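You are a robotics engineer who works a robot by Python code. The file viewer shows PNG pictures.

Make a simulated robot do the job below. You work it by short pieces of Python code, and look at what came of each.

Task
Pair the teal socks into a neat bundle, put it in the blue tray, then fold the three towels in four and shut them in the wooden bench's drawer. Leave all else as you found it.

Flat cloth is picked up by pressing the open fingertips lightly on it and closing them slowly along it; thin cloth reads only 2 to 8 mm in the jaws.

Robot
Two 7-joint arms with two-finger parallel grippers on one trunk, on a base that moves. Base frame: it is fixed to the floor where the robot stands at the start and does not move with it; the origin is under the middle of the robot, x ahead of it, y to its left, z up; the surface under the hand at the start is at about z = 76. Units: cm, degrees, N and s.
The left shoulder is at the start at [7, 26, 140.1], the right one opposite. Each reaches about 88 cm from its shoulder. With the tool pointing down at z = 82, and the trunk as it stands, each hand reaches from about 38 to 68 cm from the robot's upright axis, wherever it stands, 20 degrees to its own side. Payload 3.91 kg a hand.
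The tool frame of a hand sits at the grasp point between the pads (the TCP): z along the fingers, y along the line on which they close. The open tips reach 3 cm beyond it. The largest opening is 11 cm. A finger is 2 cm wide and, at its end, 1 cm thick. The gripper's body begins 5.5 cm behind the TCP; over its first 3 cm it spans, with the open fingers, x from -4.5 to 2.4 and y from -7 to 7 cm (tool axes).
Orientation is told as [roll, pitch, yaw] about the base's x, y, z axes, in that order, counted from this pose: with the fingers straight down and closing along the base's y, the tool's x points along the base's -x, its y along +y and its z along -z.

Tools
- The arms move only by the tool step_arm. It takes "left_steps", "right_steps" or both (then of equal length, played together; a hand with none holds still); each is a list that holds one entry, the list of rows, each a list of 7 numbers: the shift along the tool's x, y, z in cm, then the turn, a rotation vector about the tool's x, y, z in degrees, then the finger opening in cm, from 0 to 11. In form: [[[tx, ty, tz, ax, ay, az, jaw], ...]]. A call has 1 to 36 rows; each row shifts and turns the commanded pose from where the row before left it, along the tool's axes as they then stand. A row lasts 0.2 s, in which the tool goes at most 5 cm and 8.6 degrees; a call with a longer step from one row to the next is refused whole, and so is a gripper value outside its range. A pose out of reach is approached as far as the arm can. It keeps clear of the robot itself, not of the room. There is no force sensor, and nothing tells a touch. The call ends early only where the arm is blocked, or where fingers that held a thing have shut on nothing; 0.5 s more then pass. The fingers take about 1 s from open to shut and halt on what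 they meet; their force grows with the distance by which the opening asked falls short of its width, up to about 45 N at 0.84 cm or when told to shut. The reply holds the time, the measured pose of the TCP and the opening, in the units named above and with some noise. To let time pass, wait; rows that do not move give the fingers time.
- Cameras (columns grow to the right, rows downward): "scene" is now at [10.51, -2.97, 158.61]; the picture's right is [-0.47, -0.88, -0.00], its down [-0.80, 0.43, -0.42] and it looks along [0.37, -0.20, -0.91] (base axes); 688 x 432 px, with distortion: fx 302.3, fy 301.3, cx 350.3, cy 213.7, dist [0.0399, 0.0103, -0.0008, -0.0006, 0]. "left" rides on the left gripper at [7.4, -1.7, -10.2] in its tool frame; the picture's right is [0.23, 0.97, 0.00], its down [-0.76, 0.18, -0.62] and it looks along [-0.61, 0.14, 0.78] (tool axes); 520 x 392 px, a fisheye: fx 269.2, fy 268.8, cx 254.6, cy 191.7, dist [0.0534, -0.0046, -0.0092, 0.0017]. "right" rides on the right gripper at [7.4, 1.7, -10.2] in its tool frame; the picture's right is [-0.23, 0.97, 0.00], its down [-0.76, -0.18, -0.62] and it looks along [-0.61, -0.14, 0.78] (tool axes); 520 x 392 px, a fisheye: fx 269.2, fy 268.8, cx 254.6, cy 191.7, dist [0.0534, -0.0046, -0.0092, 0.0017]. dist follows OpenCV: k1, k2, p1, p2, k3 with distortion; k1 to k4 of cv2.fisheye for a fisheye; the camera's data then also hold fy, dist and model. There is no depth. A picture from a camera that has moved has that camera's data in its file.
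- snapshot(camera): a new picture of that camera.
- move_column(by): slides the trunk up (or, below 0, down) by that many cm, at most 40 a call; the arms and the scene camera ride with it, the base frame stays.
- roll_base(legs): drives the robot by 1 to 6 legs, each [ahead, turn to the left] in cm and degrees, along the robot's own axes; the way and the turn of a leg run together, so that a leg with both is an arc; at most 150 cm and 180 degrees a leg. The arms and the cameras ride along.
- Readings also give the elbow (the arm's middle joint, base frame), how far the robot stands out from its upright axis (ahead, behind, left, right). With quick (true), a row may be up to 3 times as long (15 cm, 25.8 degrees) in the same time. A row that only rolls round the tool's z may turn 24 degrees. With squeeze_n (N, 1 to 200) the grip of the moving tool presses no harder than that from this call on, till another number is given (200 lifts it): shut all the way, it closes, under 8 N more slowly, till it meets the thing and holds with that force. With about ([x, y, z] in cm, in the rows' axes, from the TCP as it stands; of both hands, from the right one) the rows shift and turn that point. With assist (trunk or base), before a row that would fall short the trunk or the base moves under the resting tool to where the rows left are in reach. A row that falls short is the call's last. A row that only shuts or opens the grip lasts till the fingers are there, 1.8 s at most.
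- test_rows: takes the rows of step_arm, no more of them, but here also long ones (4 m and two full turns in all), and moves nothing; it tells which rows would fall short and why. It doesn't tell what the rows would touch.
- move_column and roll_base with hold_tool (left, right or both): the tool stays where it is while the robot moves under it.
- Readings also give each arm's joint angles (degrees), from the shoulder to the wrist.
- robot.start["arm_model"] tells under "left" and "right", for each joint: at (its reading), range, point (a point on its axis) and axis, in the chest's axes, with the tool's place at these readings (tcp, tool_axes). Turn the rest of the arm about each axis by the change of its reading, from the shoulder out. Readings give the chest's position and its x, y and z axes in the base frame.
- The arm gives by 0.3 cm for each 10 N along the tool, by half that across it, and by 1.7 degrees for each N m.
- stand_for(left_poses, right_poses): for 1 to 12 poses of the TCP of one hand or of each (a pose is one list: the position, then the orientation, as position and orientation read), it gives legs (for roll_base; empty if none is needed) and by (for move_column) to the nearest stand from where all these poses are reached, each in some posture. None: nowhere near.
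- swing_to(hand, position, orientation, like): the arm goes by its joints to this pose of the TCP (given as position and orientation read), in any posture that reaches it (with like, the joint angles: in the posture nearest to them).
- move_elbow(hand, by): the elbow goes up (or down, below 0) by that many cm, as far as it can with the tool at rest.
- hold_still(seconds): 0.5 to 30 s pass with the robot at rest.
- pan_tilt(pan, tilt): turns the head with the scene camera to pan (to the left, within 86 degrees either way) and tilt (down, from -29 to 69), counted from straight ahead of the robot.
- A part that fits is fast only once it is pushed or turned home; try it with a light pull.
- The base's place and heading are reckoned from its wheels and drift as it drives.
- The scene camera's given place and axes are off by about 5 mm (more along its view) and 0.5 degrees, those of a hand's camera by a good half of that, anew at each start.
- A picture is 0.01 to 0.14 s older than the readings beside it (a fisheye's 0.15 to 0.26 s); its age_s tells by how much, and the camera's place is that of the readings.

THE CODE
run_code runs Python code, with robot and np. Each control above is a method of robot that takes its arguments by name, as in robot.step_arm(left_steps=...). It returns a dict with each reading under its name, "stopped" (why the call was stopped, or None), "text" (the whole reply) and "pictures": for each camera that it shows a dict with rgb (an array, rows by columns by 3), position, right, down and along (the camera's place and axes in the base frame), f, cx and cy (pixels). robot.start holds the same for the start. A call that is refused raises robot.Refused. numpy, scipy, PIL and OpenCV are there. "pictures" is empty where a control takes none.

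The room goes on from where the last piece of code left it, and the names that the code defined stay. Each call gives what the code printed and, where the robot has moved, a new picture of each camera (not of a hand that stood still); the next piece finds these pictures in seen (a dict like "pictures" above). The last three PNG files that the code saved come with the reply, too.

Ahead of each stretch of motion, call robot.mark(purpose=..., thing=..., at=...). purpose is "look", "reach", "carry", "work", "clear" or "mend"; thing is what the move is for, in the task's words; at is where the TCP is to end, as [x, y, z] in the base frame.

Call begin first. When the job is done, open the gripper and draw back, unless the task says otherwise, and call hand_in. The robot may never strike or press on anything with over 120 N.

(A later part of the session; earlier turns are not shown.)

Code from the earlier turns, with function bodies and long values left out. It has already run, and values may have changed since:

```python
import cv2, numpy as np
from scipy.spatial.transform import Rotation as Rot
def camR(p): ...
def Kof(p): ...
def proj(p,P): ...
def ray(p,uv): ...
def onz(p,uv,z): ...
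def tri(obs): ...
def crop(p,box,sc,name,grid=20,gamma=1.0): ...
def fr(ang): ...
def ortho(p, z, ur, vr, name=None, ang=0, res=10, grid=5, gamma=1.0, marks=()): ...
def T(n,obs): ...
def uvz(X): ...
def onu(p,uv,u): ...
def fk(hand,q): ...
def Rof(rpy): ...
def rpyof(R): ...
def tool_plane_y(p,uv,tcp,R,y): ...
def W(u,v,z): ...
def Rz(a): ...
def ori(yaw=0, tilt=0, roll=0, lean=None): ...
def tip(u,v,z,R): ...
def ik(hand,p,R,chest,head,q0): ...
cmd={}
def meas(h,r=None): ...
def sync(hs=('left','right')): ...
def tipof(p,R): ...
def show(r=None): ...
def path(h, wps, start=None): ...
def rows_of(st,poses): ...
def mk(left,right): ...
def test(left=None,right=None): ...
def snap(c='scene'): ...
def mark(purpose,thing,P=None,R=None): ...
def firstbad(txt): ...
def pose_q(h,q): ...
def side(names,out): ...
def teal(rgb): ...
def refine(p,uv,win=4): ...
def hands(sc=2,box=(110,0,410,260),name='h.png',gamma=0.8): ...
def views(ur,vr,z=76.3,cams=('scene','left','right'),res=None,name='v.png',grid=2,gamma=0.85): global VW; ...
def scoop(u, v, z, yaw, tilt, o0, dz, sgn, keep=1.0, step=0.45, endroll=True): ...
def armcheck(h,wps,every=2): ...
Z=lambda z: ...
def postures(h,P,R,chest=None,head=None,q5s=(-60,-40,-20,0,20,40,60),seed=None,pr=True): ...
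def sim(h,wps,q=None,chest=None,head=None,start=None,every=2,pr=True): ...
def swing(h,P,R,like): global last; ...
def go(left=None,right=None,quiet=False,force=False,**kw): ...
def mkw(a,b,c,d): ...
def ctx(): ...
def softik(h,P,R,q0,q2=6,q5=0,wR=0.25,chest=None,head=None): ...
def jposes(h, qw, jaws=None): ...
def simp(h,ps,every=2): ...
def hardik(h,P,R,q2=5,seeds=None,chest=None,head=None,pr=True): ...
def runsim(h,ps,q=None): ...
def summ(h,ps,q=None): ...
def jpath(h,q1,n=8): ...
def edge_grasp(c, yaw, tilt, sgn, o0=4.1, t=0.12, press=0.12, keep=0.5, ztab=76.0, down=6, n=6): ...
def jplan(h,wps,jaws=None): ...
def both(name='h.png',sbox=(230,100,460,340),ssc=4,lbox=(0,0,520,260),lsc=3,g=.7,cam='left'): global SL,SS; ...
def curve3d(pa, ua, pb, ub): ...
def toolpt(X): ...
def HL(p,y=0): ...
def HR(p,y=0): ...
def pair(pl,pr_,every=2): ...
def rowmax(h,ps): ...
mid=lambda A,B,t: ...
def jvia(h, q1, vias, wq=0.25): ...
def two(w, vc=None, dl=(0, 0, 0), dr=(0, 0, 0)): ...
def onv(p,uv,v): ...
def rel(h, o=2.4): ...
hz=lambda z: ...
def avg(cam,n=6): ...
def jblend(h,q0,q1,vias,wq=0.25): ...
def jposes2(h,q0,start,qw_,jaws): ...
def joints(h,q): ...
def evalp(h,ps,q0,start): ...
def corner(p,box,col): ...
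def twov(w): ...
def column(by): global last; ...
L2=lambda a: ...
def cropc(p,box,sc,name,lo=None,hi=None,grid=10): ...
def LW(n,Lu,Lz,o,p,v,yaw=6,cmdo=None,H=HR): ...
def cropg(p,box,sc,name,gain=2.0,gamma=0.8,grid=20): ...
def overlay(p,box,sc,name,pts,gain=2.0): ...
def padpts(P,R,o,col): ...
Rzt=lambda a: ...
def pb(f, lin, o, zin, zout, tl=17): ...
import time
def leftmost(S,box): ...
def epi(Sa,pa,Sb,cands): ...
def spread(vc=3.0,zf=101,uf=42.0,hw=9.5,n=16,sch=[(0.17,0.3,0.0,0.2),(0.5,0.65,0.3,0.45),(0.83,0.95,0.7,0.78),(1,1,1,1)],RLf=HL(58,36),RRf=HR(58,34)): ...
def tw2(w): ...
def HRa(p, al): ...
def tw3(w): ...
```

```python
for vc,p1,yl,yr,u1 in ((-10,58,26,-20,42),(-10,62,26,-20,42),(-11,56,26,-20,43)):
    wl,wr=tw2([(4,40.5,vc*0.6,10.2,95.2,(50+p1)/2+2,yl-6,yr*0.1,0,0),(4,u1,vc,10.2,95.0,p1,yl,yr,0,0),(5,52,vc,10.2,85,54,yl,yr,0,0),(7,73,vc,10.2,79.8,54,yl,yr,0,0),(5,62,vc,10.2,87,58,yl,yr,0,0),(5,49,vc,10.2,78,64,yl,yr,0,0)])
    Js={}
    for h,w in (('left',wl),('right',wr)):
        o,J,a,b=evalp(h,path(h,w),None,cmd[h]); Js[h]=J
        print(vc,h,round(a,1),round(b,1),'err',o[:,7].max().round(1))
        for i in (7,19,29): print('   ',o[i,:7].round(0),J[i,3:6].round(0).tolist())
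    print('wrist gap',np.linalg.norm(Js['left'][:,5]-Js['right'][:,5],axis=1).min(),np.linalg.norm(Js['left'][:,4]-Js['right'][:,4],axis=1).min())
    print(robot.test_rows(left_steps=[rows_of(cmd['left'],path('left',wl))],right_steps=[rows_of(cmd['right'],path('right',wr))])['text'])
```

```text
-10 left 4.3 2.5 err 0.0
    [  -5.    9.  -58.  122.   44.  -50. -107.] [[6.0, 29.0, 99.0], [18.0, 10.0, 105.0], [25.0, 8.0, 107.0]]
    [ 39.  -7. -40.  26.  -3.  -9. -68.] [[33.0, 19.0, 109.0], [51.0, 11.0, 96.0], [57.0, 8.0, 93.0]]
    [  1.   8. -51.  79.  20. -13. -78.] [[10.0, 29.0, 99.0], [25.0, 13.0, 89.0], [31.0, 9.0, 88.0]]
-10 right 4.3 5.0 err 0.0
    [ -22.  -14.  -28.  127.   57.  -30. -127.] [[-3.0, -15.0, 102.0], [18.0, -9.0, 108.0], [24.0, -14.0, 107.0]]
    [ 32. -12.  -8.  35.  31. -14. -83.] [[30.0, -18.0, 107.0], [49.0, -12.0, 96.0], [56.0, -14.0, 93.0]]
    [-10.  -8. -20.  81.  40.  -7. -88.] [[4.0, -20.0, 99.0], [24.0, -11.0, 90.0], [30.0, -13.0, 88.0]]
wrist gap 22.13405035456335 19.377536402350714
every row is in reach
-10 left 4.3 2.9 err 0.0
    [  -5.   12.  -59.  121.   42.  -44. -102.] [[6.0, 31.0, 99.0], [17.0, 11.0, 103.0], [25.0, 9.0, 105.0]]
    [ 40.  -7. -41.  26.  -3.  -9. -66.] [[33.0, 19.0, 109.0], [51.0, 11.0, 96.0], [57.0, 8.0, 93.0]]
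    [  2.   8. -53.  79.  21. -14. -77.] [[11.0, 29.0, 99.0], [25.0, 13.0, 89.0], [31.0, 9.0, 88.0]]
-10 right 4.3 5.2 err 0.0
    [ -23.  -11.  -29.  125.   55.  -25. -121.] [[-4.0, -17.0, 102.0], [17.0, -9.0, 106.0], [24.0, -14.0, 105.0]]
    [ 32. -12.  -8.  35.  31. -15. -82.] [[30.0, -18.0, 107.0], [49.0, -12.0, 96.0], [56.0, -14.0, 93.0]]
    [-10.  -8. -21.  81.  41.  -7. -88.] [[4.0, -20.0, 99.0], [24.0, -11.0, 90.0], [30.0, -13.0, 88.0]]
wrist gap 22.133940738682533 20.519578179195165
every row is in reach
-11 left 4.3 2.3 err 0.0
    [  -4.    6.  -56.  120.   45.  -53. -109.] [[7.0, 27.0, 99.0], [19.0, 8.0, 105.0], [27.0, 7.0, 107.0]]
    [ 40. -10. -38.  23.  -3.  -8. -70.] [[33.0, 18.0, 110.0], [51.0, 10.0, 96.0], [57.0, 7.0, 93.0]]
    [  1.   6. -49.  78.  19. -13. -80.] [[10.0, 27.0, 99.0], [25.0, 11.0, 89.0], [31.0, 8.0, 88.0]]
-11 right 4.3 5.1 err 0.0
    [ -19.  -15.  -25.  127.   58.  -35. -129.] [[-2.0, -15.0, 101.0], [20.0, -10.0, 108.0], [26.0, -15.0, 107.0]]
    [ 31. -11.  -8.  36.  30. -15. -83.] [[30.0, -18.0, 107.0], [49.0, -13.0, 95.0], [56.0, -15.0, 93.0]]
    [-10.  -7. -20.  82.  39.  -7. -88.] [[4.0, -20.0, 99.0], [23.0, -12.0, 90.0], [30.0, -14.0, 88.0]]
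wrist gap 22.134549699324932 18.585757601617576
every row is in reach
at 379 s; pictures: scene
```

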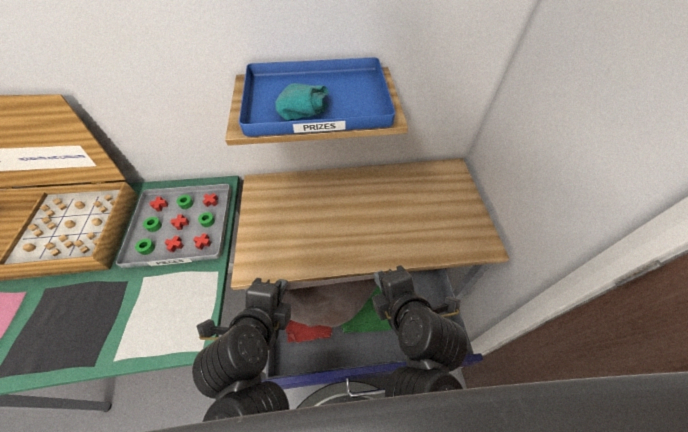

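```python
wl,wr=tw2([(4,40.2,-6,10.1,95.4,56,20,-2,0,0),(4,41.5,-10,10.0,95.4,58,26,-20,0,0)])
mark('work','brown towel',wr[-1][1],wr[-1][2])
r=go(left=wl,right=wr)
time.sleep(1.5)
BL7=avg('left',4); BS7=avg('scene',5); BR7=avg('right',4)
crop(BS7,(295,240,435,335),8,'a.png',gamma=0.6,grid=10)
crop(BR7,(230,20,450,230),5,'b.png',gamma=0.5,grid=10)
```

```text
t 381.2 stopped None base [0.61, -0.04, -22.1] chest 136.56
  left tip [41.53 -0.05 95.49] cmd [41.5  0.  95.4] rpy [  57.8    0.  -115.8] w 0.2 q [-5.5, 7.7, -58.1, 122.9, 46.1, -50.3, -110.4] elb [ 6. 28. 99.]
  right tip [ 41.28 -19.92  95.4 ] cmd [ 41.5 -20.   95.4] rpy [-57.5  -0.1  70. ] w 0.2 q [-18.0, -7.5, -37.1, 128.3, 70.7, -30.8, -127.8] elb [ -2. -19. 100.]
at 382 s; pictures: scene, right, left, a.png, b.png
```

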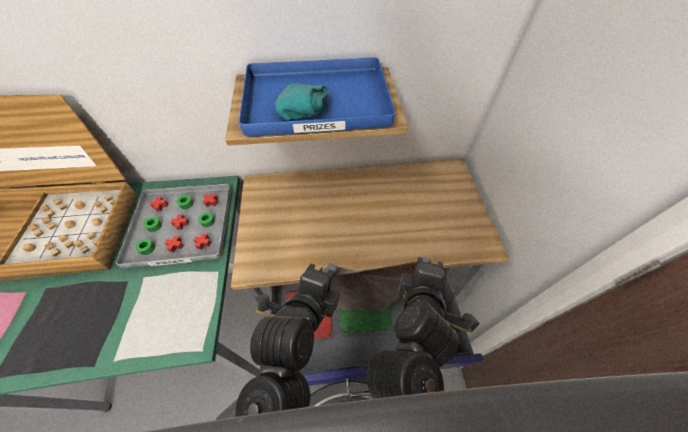

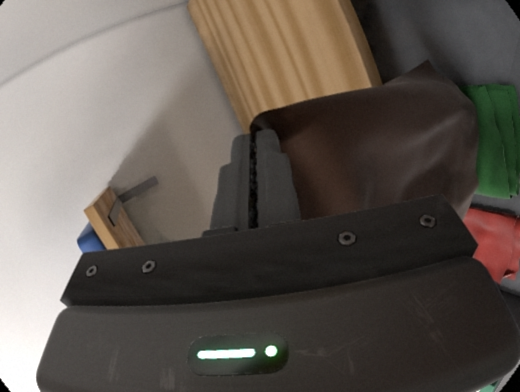

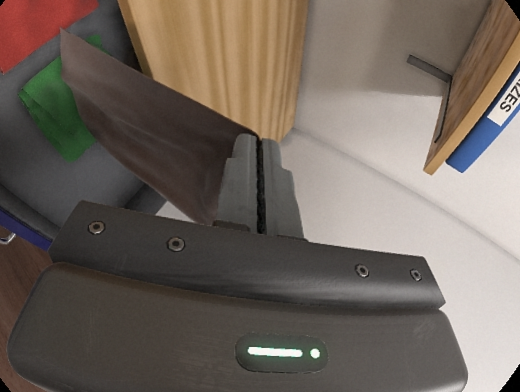

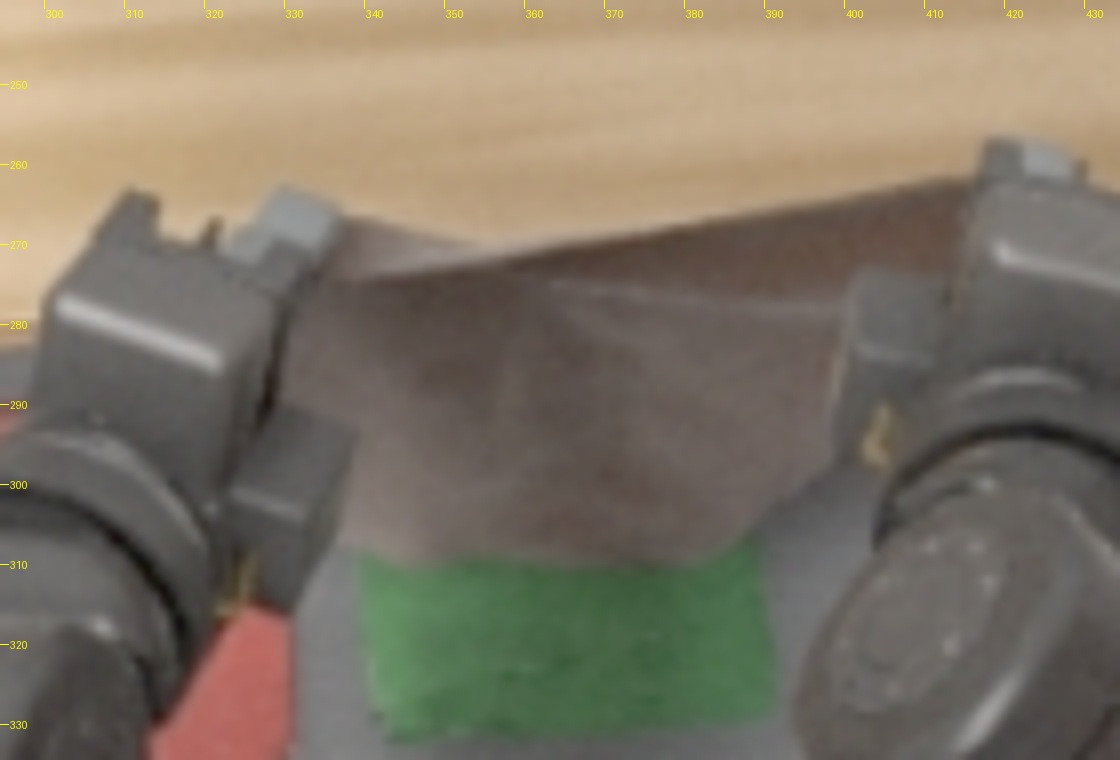

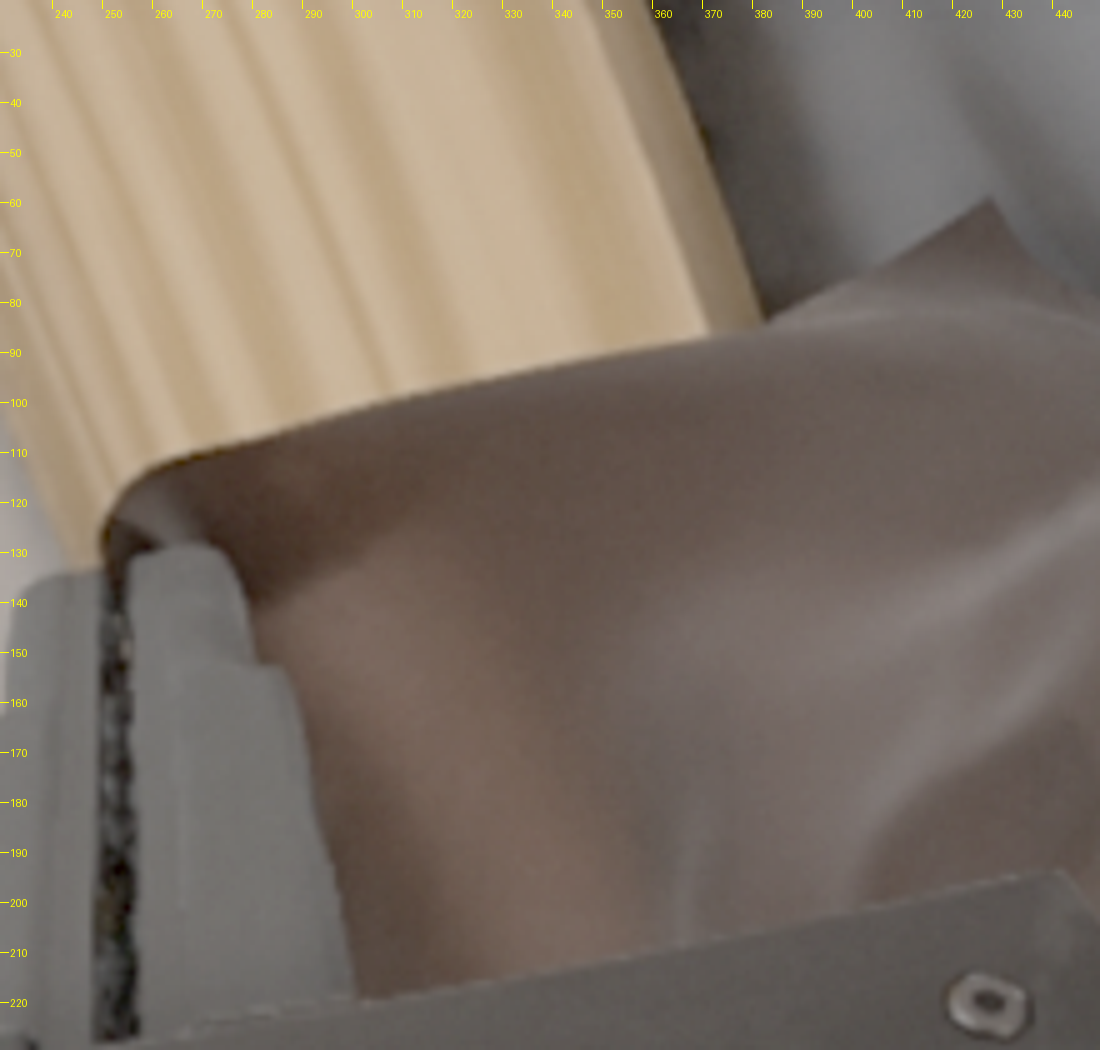

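```python
crop(BR7,(380,40,520,230),6,'a.png',gamma=0.5,grid=10)
crop(BL7,(45,15,270,235),5,'b.png',gamma=0.5,grid=10)
for z in (68,69):
    print(z,np.round(uvz(onz(BR7,[(427.5,59),(440,74),(462,88),(475,110),(478,150),(477,190)],z)),1).tolist())
    print(z,np.round(uvz(onz(BL7,[(61,28),(63,78),(80,118)],z)),1).tolist())
    print(z,np.round(uvz(onz(BS7,[(336,307),(346,310),(357,309),(368,310.5),(382,310),(392,302),(398,298)],z)),1).tolist())
print(uvz(BR7['position']))
for px in [(256,116),(270,110),(300,101),(340,92),(382,84),(410,69)]:
    print(px,[np.round(uvz(onu(BR7,[px],u)[0]),1).tolist() for u in (42,44,46)])
```

```text
68 [[44.8, -19.9, 68.0], [43.6, -17.9, 68.0], [41.1, -15.8, 68.0], [40.0, -13.1, 68.0], [40.3, -7.9, 68.0], [40.9, -2.1, 68.0]]
68 [[43.6, 2.3, 68.0], [41.0, -3.2, 68.0], [40.1, -9.5, 68.0]]
68 [[41.6, 0.5, 68.0], [40.5, -2.4, 68.0], [40.4, -5.6, 68.0], [39.7, -8.7, 68.0], [39.4, -12.8, 68.0], [41.4, -16.1, 68.0], [42.5, -18.1, 68.0]]
69 [[44.2, -20.0, 69.0], [43.1, -18.0, 69.0], [40.7, -16.0, 69.0], [39.6, -13.4, 69.0], [39.9, -8.4, 69.0], [40.5, -2.7, 69.0]]
69 [[43.3, 2.6, 69.0], [40.7, -2.7, 69.0], [39.9, -8.8, 69.0]]
69 [[41.3, 0.4, 69.0], [40.2, -2.4, 69.0], [40.1, -5.5, 69.0], [39.4, -8.6, 69.0], [39.1, -12.6, 69.0], [41.1, -15.9, 69.0], [42.1, -17.9, 69.0]]
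[ 27.42 -22.72 101.06]
(256, 116) [[42.0, -21.6, 94.1], [44.0, -21.4, 93.2], [46.0, -21.2, 92.2]]
(270, 110) [[42.0, -21.5, 93.1], [44.0, -21.4, 92.0], [46.0, -21.2, 90.9]]
(300, 101) [[42.0, -21.3, 90.8], [44.0, -21.1, 89.4], [46.0, -20.9, 88.0]]
(340, 92) [[42.0, -20.7, 87.2], [44.0, -20.5, 85.3], [46.0, -20.2, 83.4]]
(382, 84) [[42.0, -20.0, 82.3], [44.0, -19.6, 79.7], [46.0, -19.2, 77.1]]
(410, 69) [[42.0, -20.2, 77.3], [44.0, -19.8, 74.1], [46.0, -19.4, 70.8]]
at 382 s; pictures: a.png, b.png
```

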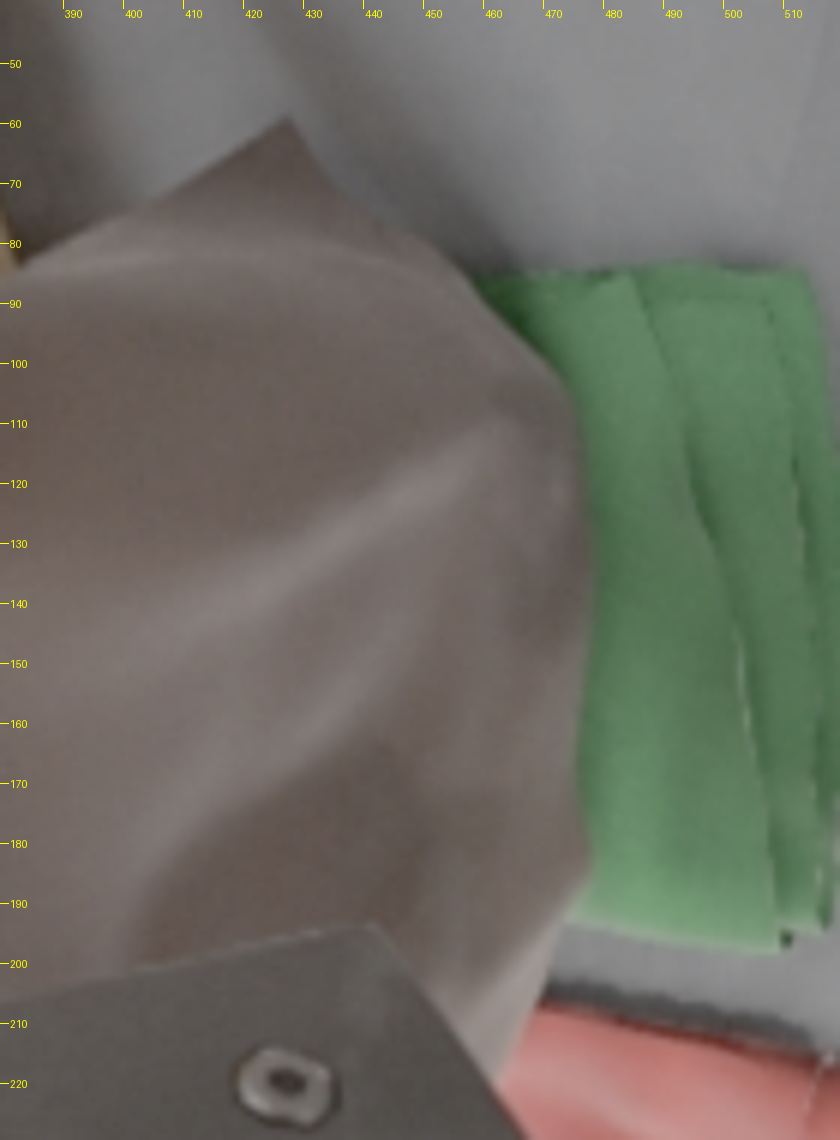

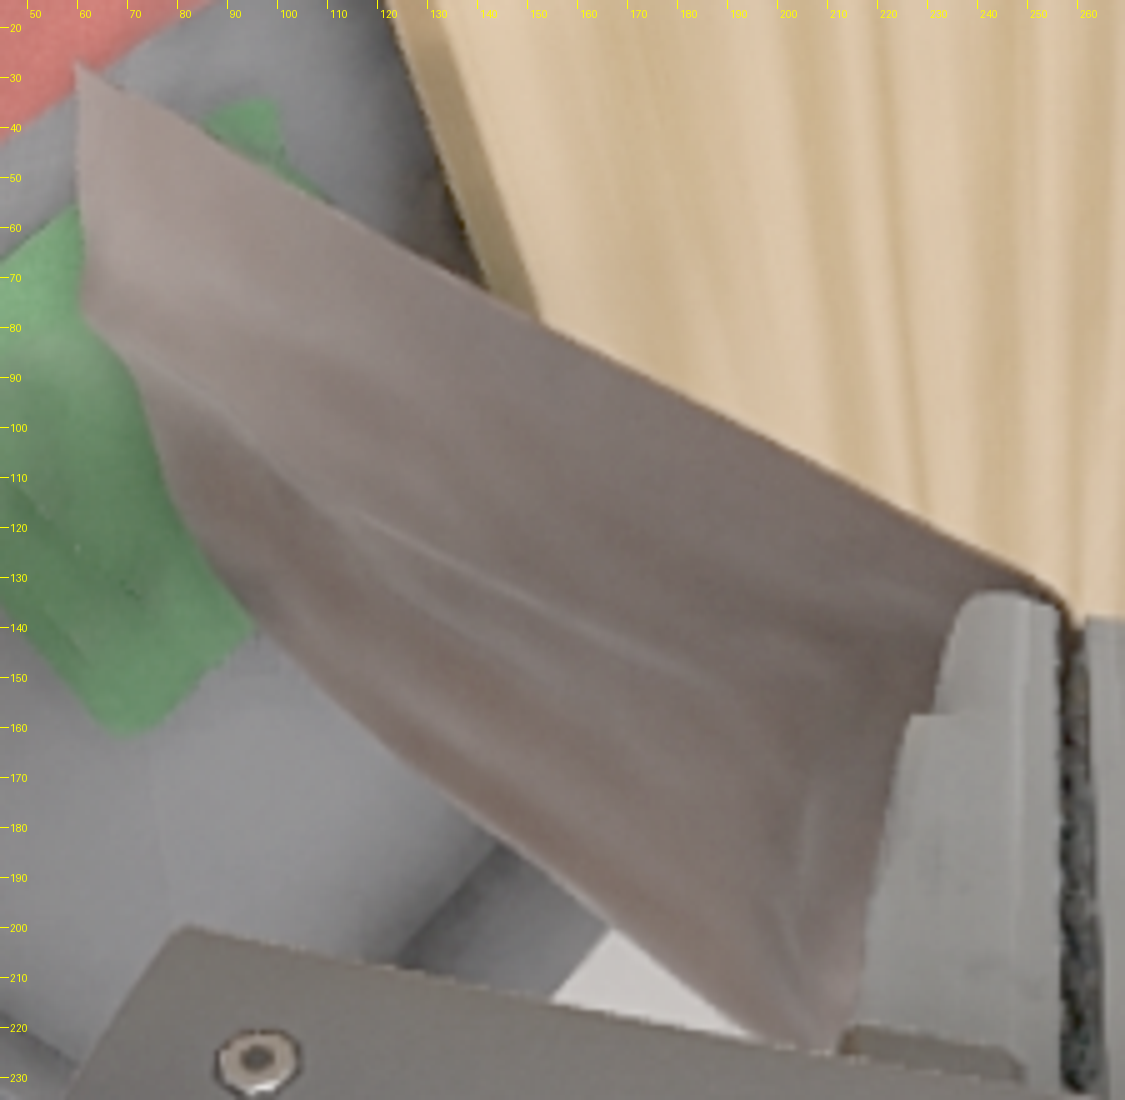

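```python
wl,wr=tw2([(3,48.5,-10,10.2,95.0,57,26,-20,0,0.2),(3,57,-9.8,10.25,92.5,56,26,-20,0,0.5),(3,63.5,-9.2,10.25,87,55,26,-20,0,0.8),(3,67.5,-8.6,10.25,81.8,54,26,-20,0,1.0),(3,71.0,-8.5,10.25,80.0,54,26,-20,0,1.0)])
for h,w in (('left',wl),('right',wr)):
    o,J,a,b=evalp(h,path(h,w),None,cmd[h]); print(h,round(a,1),round(b,1),o[-1,:8].round(0))
mark('work','brown towel',wr[-1][1],wr[-1][2])
r=go(left=wl,right=wr)
time.sleep(0.5)
views((42,78),(-26,8),cams=('scene','left','right'))
```

```text
left 3.1 0.4 [ 32.  -3. -37.  42.  -4. -17. -71.   0.]
right 3.2 0.4 [ 30. -12. -15.  38.  34. -18. -79.   0.]
t 385.8 stopped None base [0.61, -0.04, -22.1] chest 136.53
  left tip [71.05  1.68 80.24] cmd [71.    1.75 80.  ] rpy [  54.1   -0.3 -115.9] w 0.2 q [33.0, -1.9, -40.3, 42.5, -3.7, -16.8, -67.2] elb [ 30.  23. 106.]
  right tip [ 71.86 -18.46  80.05] cmd [ 72.   -18.75  80.  ] rpy [-53.8  -0.3  69.9] w 0.2 q [29.9, -10.3, -20.0, 38.8, 34.6, -21.5, -74.4] elb [ 29. -18. 106.]
at 386 s; pictures: scene, right, left, v.png
```

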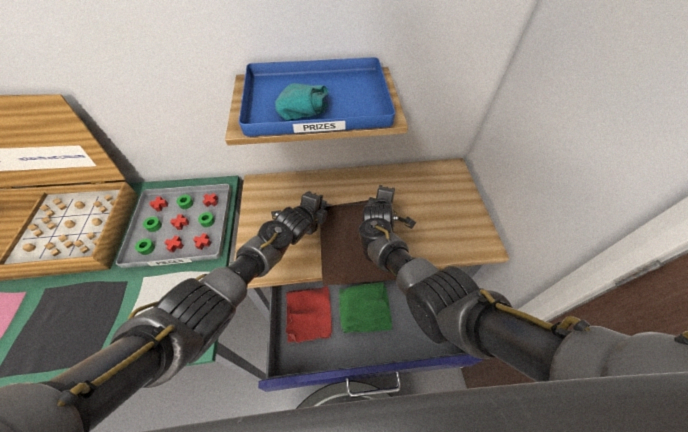

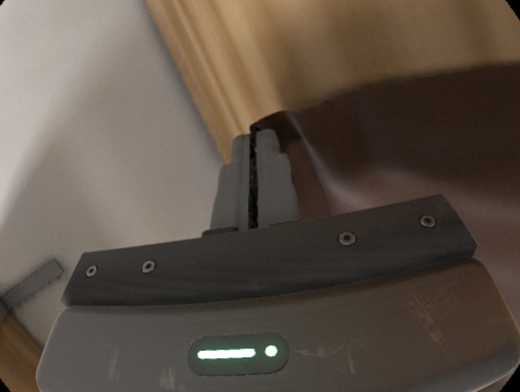

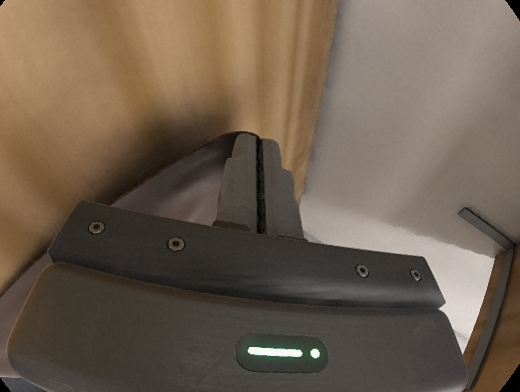

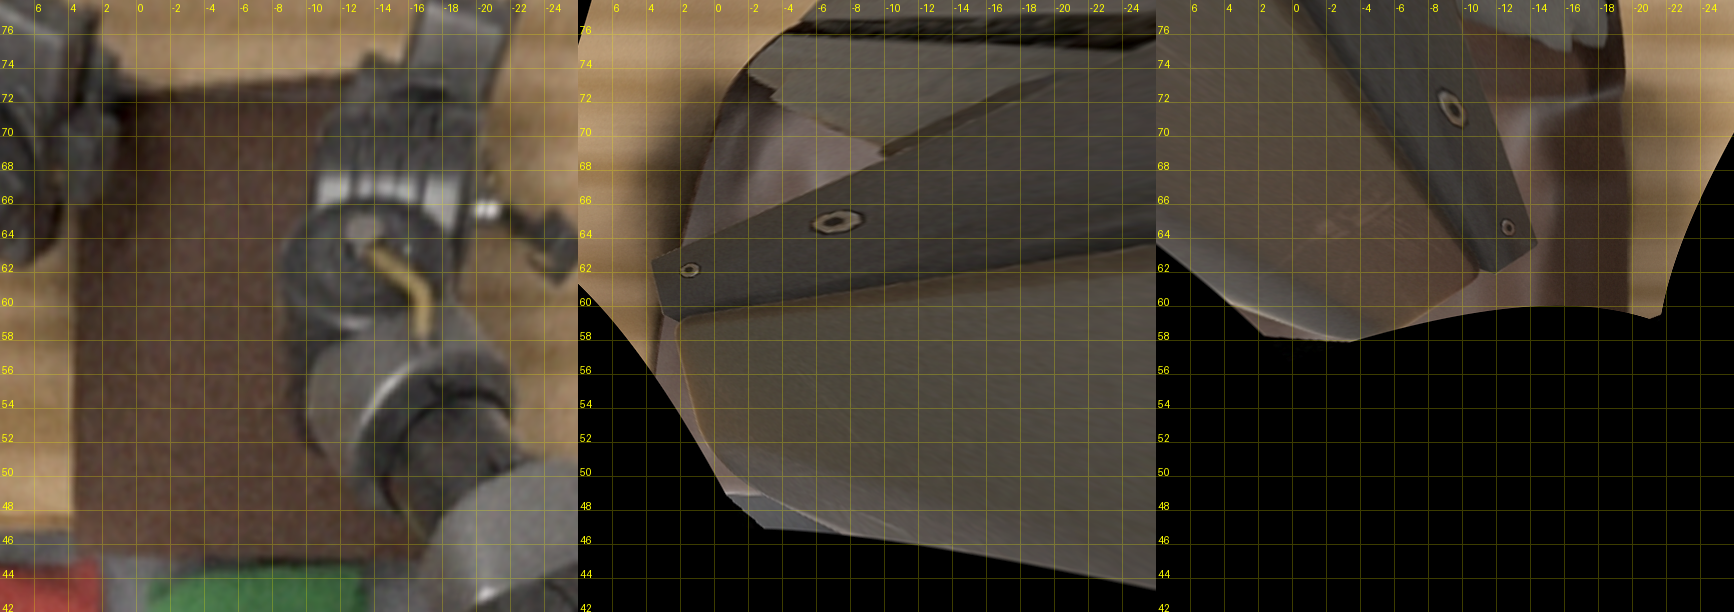

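```python
BS8=avg('scene',10); BR8=avg('right',4)
crop(BS8,(305,255,410,300),14,'a.png',gamma=0.6,grid=10)
crop(BR8,(230,40,520,240),5,'b.png',gamma=0.45,grid=10)
print(np.round(proj(BS8,np.array([W(u,v,z) for u,v,z in [(48.1,6,76),(48.1,6,73.4),(48.1,3.5,76),(46,3.5,75),(45,3.5,75),(48.1,-16,76),(46,-16,75),(45,-16,75)]])),1).tolist())
```

```text
[[313.6, 277.2], [314.5, 280.8], [322.5, 276.3], [323.1, 284.7], [323.3, 288.1], [390.6, 269.8], [391.5, 278.0], [392.2, 281.3]]
at 386 s; pictures: a.png, b.png
```

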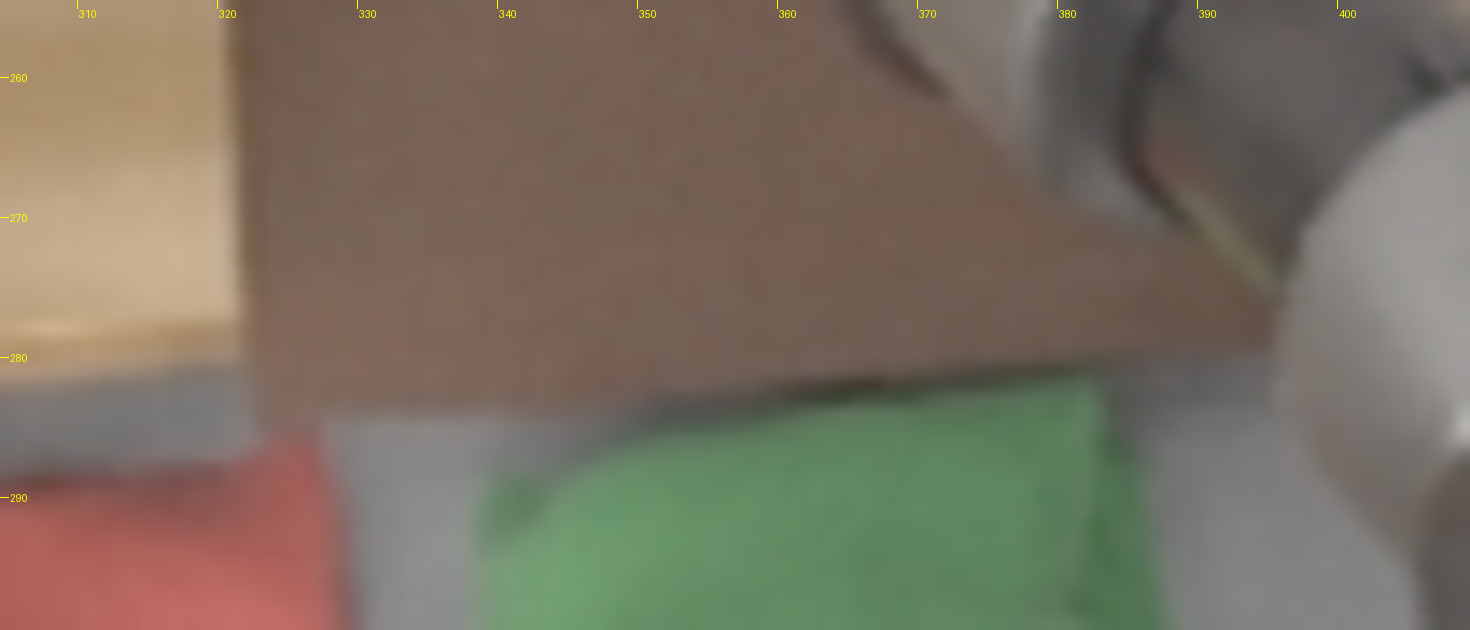

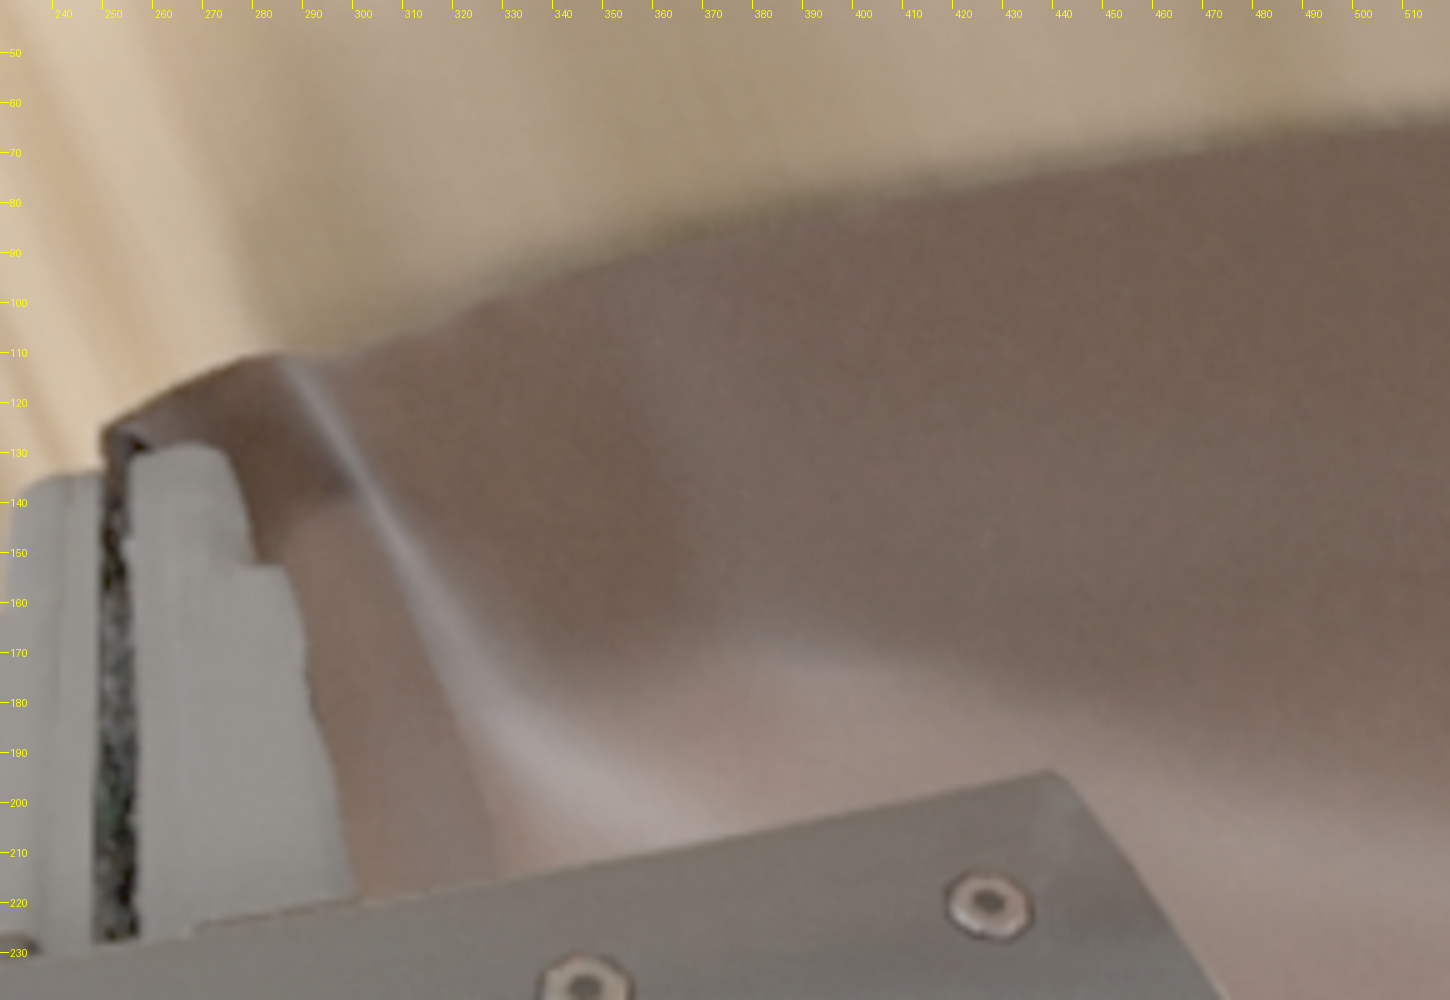

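```python
wl,wr=tw2([(2,71.9,-8.45,10.15,80.0,54,26,-20,0,0.95),(3,69.0,-8.4,10.15,84.0,56,26,-20,0,0.7),(3,62,-8.35,10.15,86.3,59,26,-20,0,0.2),(3,55,-8.3,10.15,84.0,62,26,-20,0,-0.2),(2,51.2,-8.3,10.15,80.4,64,26,-20,0,-0.4),(3,48.6,-8.3,10.15,77.9,66,26,-20,0,-0.5)])
for h,w in (('left',wl),('right',wr)):
    o,J,a,b=evalp(h,path(h,w),None,cmd[h]); print(h,round(a,1),round(b,1),o[-1,:8].round(0))
mark('work','brown towel',wr[-1][1],wr[-1][2])
r=go(left=wl,right=wr)
time.sleep(0.5)
views((42,68),(-26,8),cams=('scene',),name='v.png')
BL9=avg('left',4); BR9=avg('right',4)
crop(BR9,(180,0,480,240),4,'b.png',gamma=0.5,grid=20)
crop(BL9,(60,0,360,240),4,'a.png',gamma=0.5,grid=20)
```

```text
left 2.8 1.0 [ -0.   9. -50.  79.  20. -10. -77.   0.]
right 2.9 1.0 [ -7.  -3. -35.  77.  52.  -8. -80.   0.]
t 390.1 stopped None base [0.61, -0.04, -22.1] chest 136.55
  left tip [48.64  1.84 77.99] cmd [48.6   1.85 77.9 ] rpy [  65.9   -0.2 -115.8] w 0.2 q [0.1, 9.3, -49.9, 79.4, 19.7, -10.0, -77.1] elb [10. 30. 99.]
  right tip [ 47.84 -18.27  77.95] cmd [ 48.1  -18.45  77.9 ] rpy [-65.7  -0.2  70. ] w 0.2 q [-7.5, -3.0, -35.5, 77.2, 53.1, -8.7, -79.4] elb [  5. -22.  99.]
at 390 s; pictures: scene, right, left, v.png, b.png, a.png
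```

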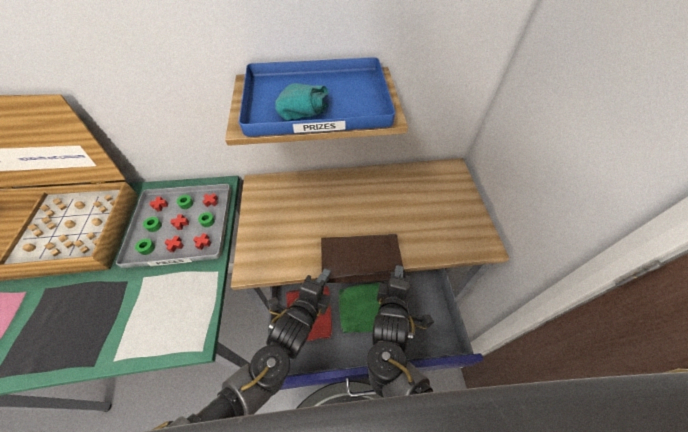

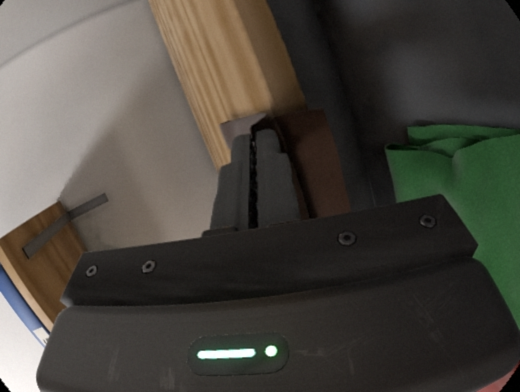

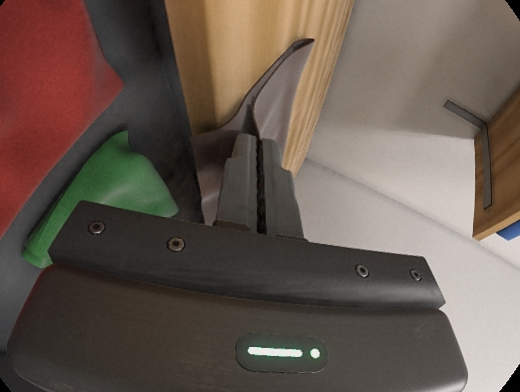

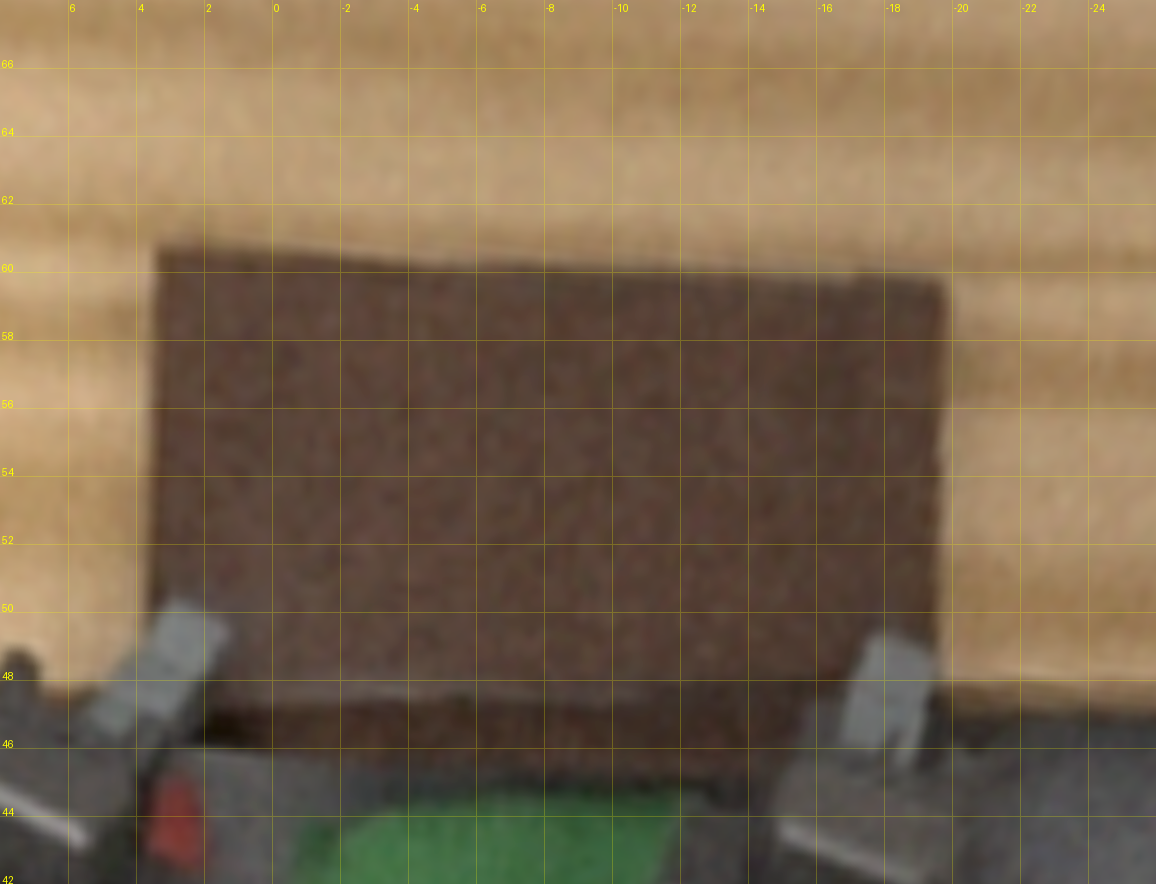

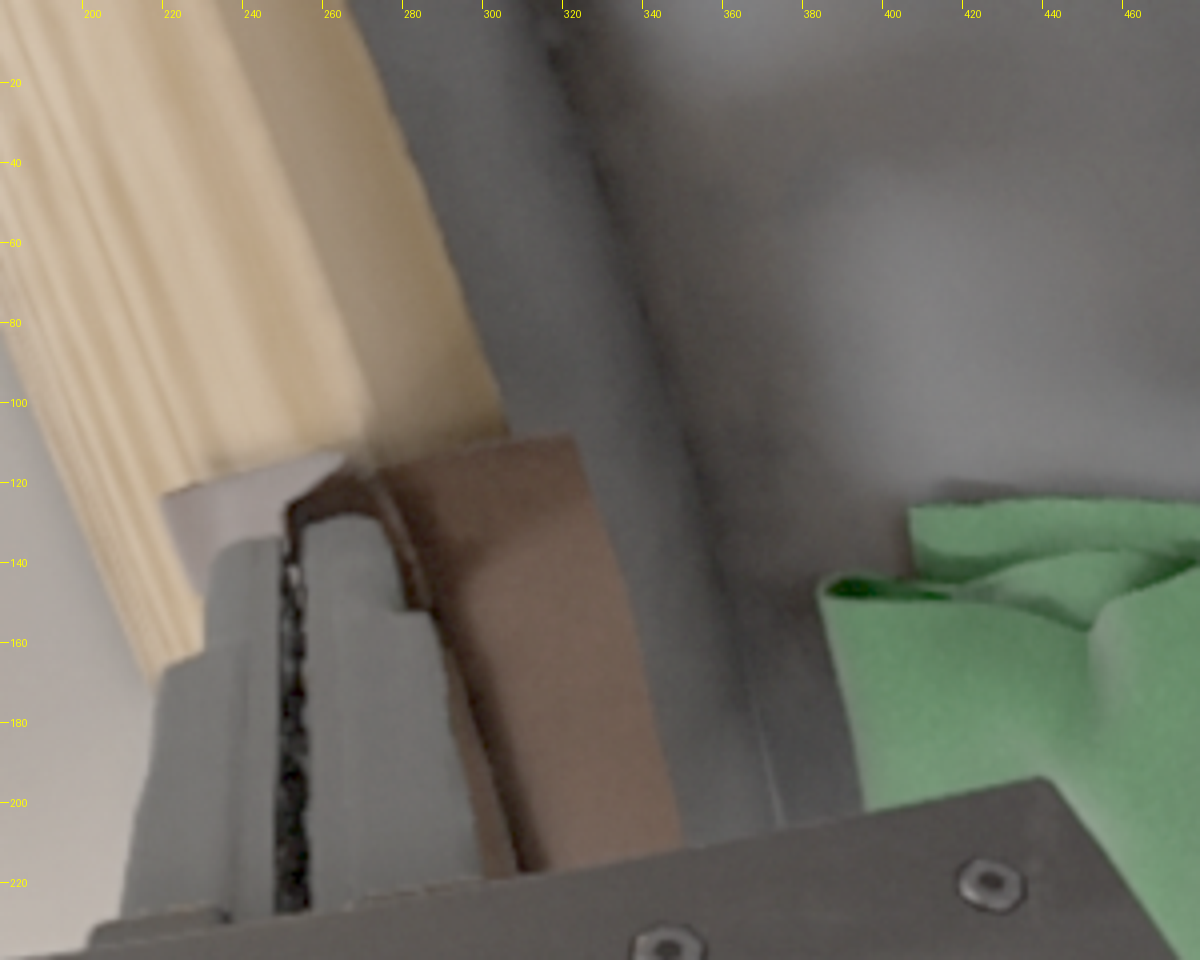

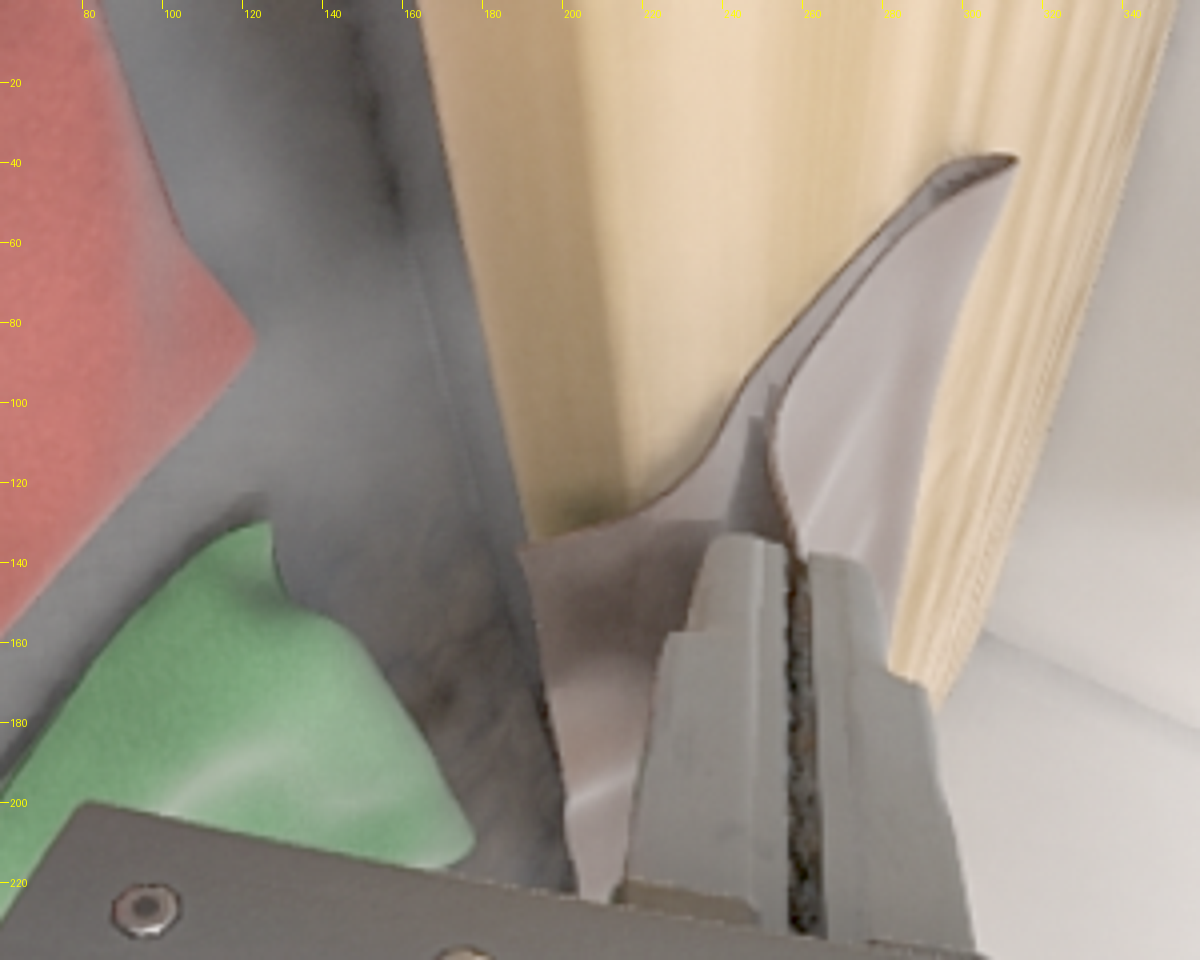

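```python
BS9=avg('scene',10)
crop(BS9,(305,255,410,300),14,'a.png',gamma=0.5,grid=10)
for v in (-19,-19.4,-19.8): print('B',[np.round(uvz(onv(BR9,[p],v)[0]),2).tolist() for p in [(322,108),(275,116),(265,113),(220,123)]])
for u in (45,45.5,46,46.5,47): print('Bu',np.round(uvz(onu(BR9,[(322,108),(350,210)],u)),2).tolist(),proj(BS9,onu(BR9,[(322,108),(350,210)],u)).round(1).tolist())
for v in (3.3,3.6,3.9): print('C',[np.round(uvz(onv(BL9,[p],v)[0]),2).tolist() for p in [(189,137),(220,126),(236,111),(252,108),(294,42),(313,39)]])
print(uvz(BR9['position']),uvz(BL9['position']))
```

```text
B [[48.63, -19.0, 72.48], [55.74, -19.0, 72.96], [65.44, -19.0, 70.25], [95.2, -19.0, 70.6]]
B [[45.37, -19.4, 74.47], [50.95, -19.4, 74.85], [58.58, -19.4, 72.72], [81.97, -19.4, 73.0]]
B [[42.1, -19.8, 76.47], [46.17, -19.8, 76.74], [51.72, -19.8, 75.19], [68.75, -19.8, 75.39]]
Bu [[45.0, -19.45, 74.7], [45.0, -13.66, 74.76]] [[404.0, 280.7], [383.9, 282.5]]
Bu [[45.5, -19.38, 74.39], [45.5, -13.34, 74.45]] [[403.3, 279.5], [382.4, 281.4]]
Bu [[46.0, -19.32, 74.09], [46.0, -13.03, 74.15]] [[402.6, 278.3], [381.0, 280.2]]
Bu [[46.5, -19.26, 73.78], [46.5, -12.72, 73.85]] [[401.9, 277.1], [379.6, 279.1]]
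Bu [[47.0, -19.2, 73.48], [47.0, -12.41, 73.54]] [[401.2, 275.9], [378.2, 278.0]]
C [[46.86, 3.3, 75.07], [48.25, 3.3, 76.1], [49.63, 3.3, 76.29], [50.27, 3.3, 76.96], [58.31, 3.3, 76.27], [59.67, 3.3, 77.33]]
C [[46.68, 3.6, 75.26], [48.03, 3.6, 76.26], [49.37, 3.6, 76.45], [49.99, 3.6, 77.09], [57.8, 3.6, 76.43], [59.13, 3.6, 77.46]]
C [[46.5, 3.9, 75.45], [47.81, 3.9, 76.42], [49.11, 3.9, 76.6], [49.72, 3.9, 77.23], [57.3, 3.9, 76.59], [58.59, 3.9, 77.59]]
[ 33.37 -20.87  81.8 ] [40.4  14.   81.81]
at 390 s; pictures: a.png
```

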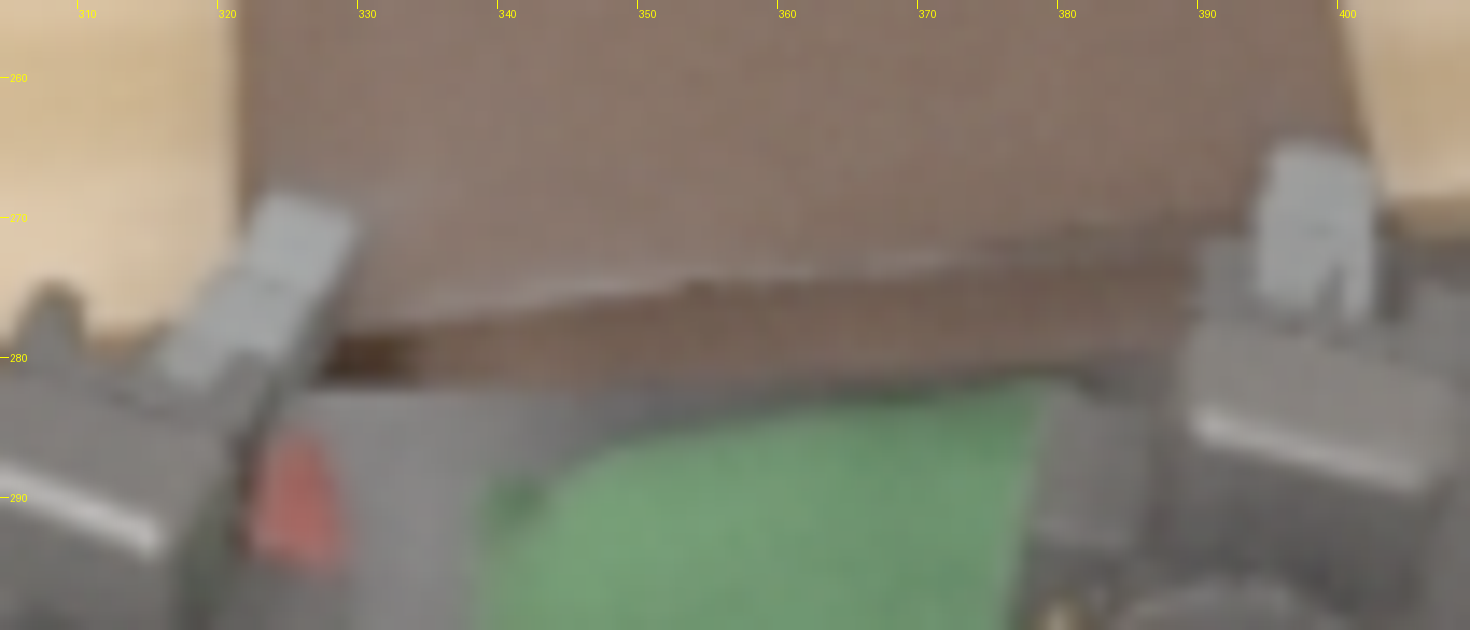

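```python
PL=tipof(*cmd['left'][:2])+[-0.1,0,-0.2]; PR=tipof(*cmd['right'][:2])+[-1.2,0,-0.4]
RLc=cmd['left'][1]; RRc=cmd['right'][1]
def upy(R): 
    y=uvz(R[:,1]); return y if y[2]>0 else -y
o=2.2
PL2=PL+upy(RLc)*(o-0.3)/2; PR2=PR+upy(RRc)*(o-0.3)/2
wl=[(2,PL,RLc,0),(3,PL2,RLc,o),(1,PL2,RLc,o),(4,PL2+[-1.0,3.4,0.0],RLc,o)]
wr=[(2,PR,RRc,0),(3,PR2,RRc,o),(1,PR2,RRc,o),(4,PR2+[-0.8,-3.2,0.0],RRc,o)]
mark('work','brown towel',PR,RRc)
r=go(left=wl[:1],right=wr[:1],quiet=True)
mark('clear','brown towel',wr[-1][1],RRc)
r=go(left=wl[1:],right=wr[1:])
time.sleep(0.5)
views((42,68),(-26,8),cams=('scene',),name='v.png')
BL10=avg('left',4); BR10=avg('right',4)
crop(BR10,(180,40,440,240),4,'b.png',gamma=0.5,grid=20)
crop(BL10,(120,20,380,240),4,'a.png',gamma=0.5,grid=20)
```

```text
t 393.2 stopped None base [0.61, -0.04, -22.1] chest 136.55
  left tip [47.9   5.04 78.75] cmd [47.85  5.08 78.57] rpy [  66.2    0.  -115.8] w 2.24 q [-1.7, 13.9, -49.0, 84.4, 18.8, -10.5, -75.9] elb [ 8. 33. 99.]
  right tip [ 46.21 -21.7   78.41] cmd [ 46.46 -21.78  78.37] rpy [-65.6  -0.2  70. ] w 2.21 q [-10.7, 1.6, -34.8, 83.3, 51.9, -10.7, -79.0] elb [  3. -25.  99.]
at 393 s; pictures: scene, right, left, v.png, b.png, a.png
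```

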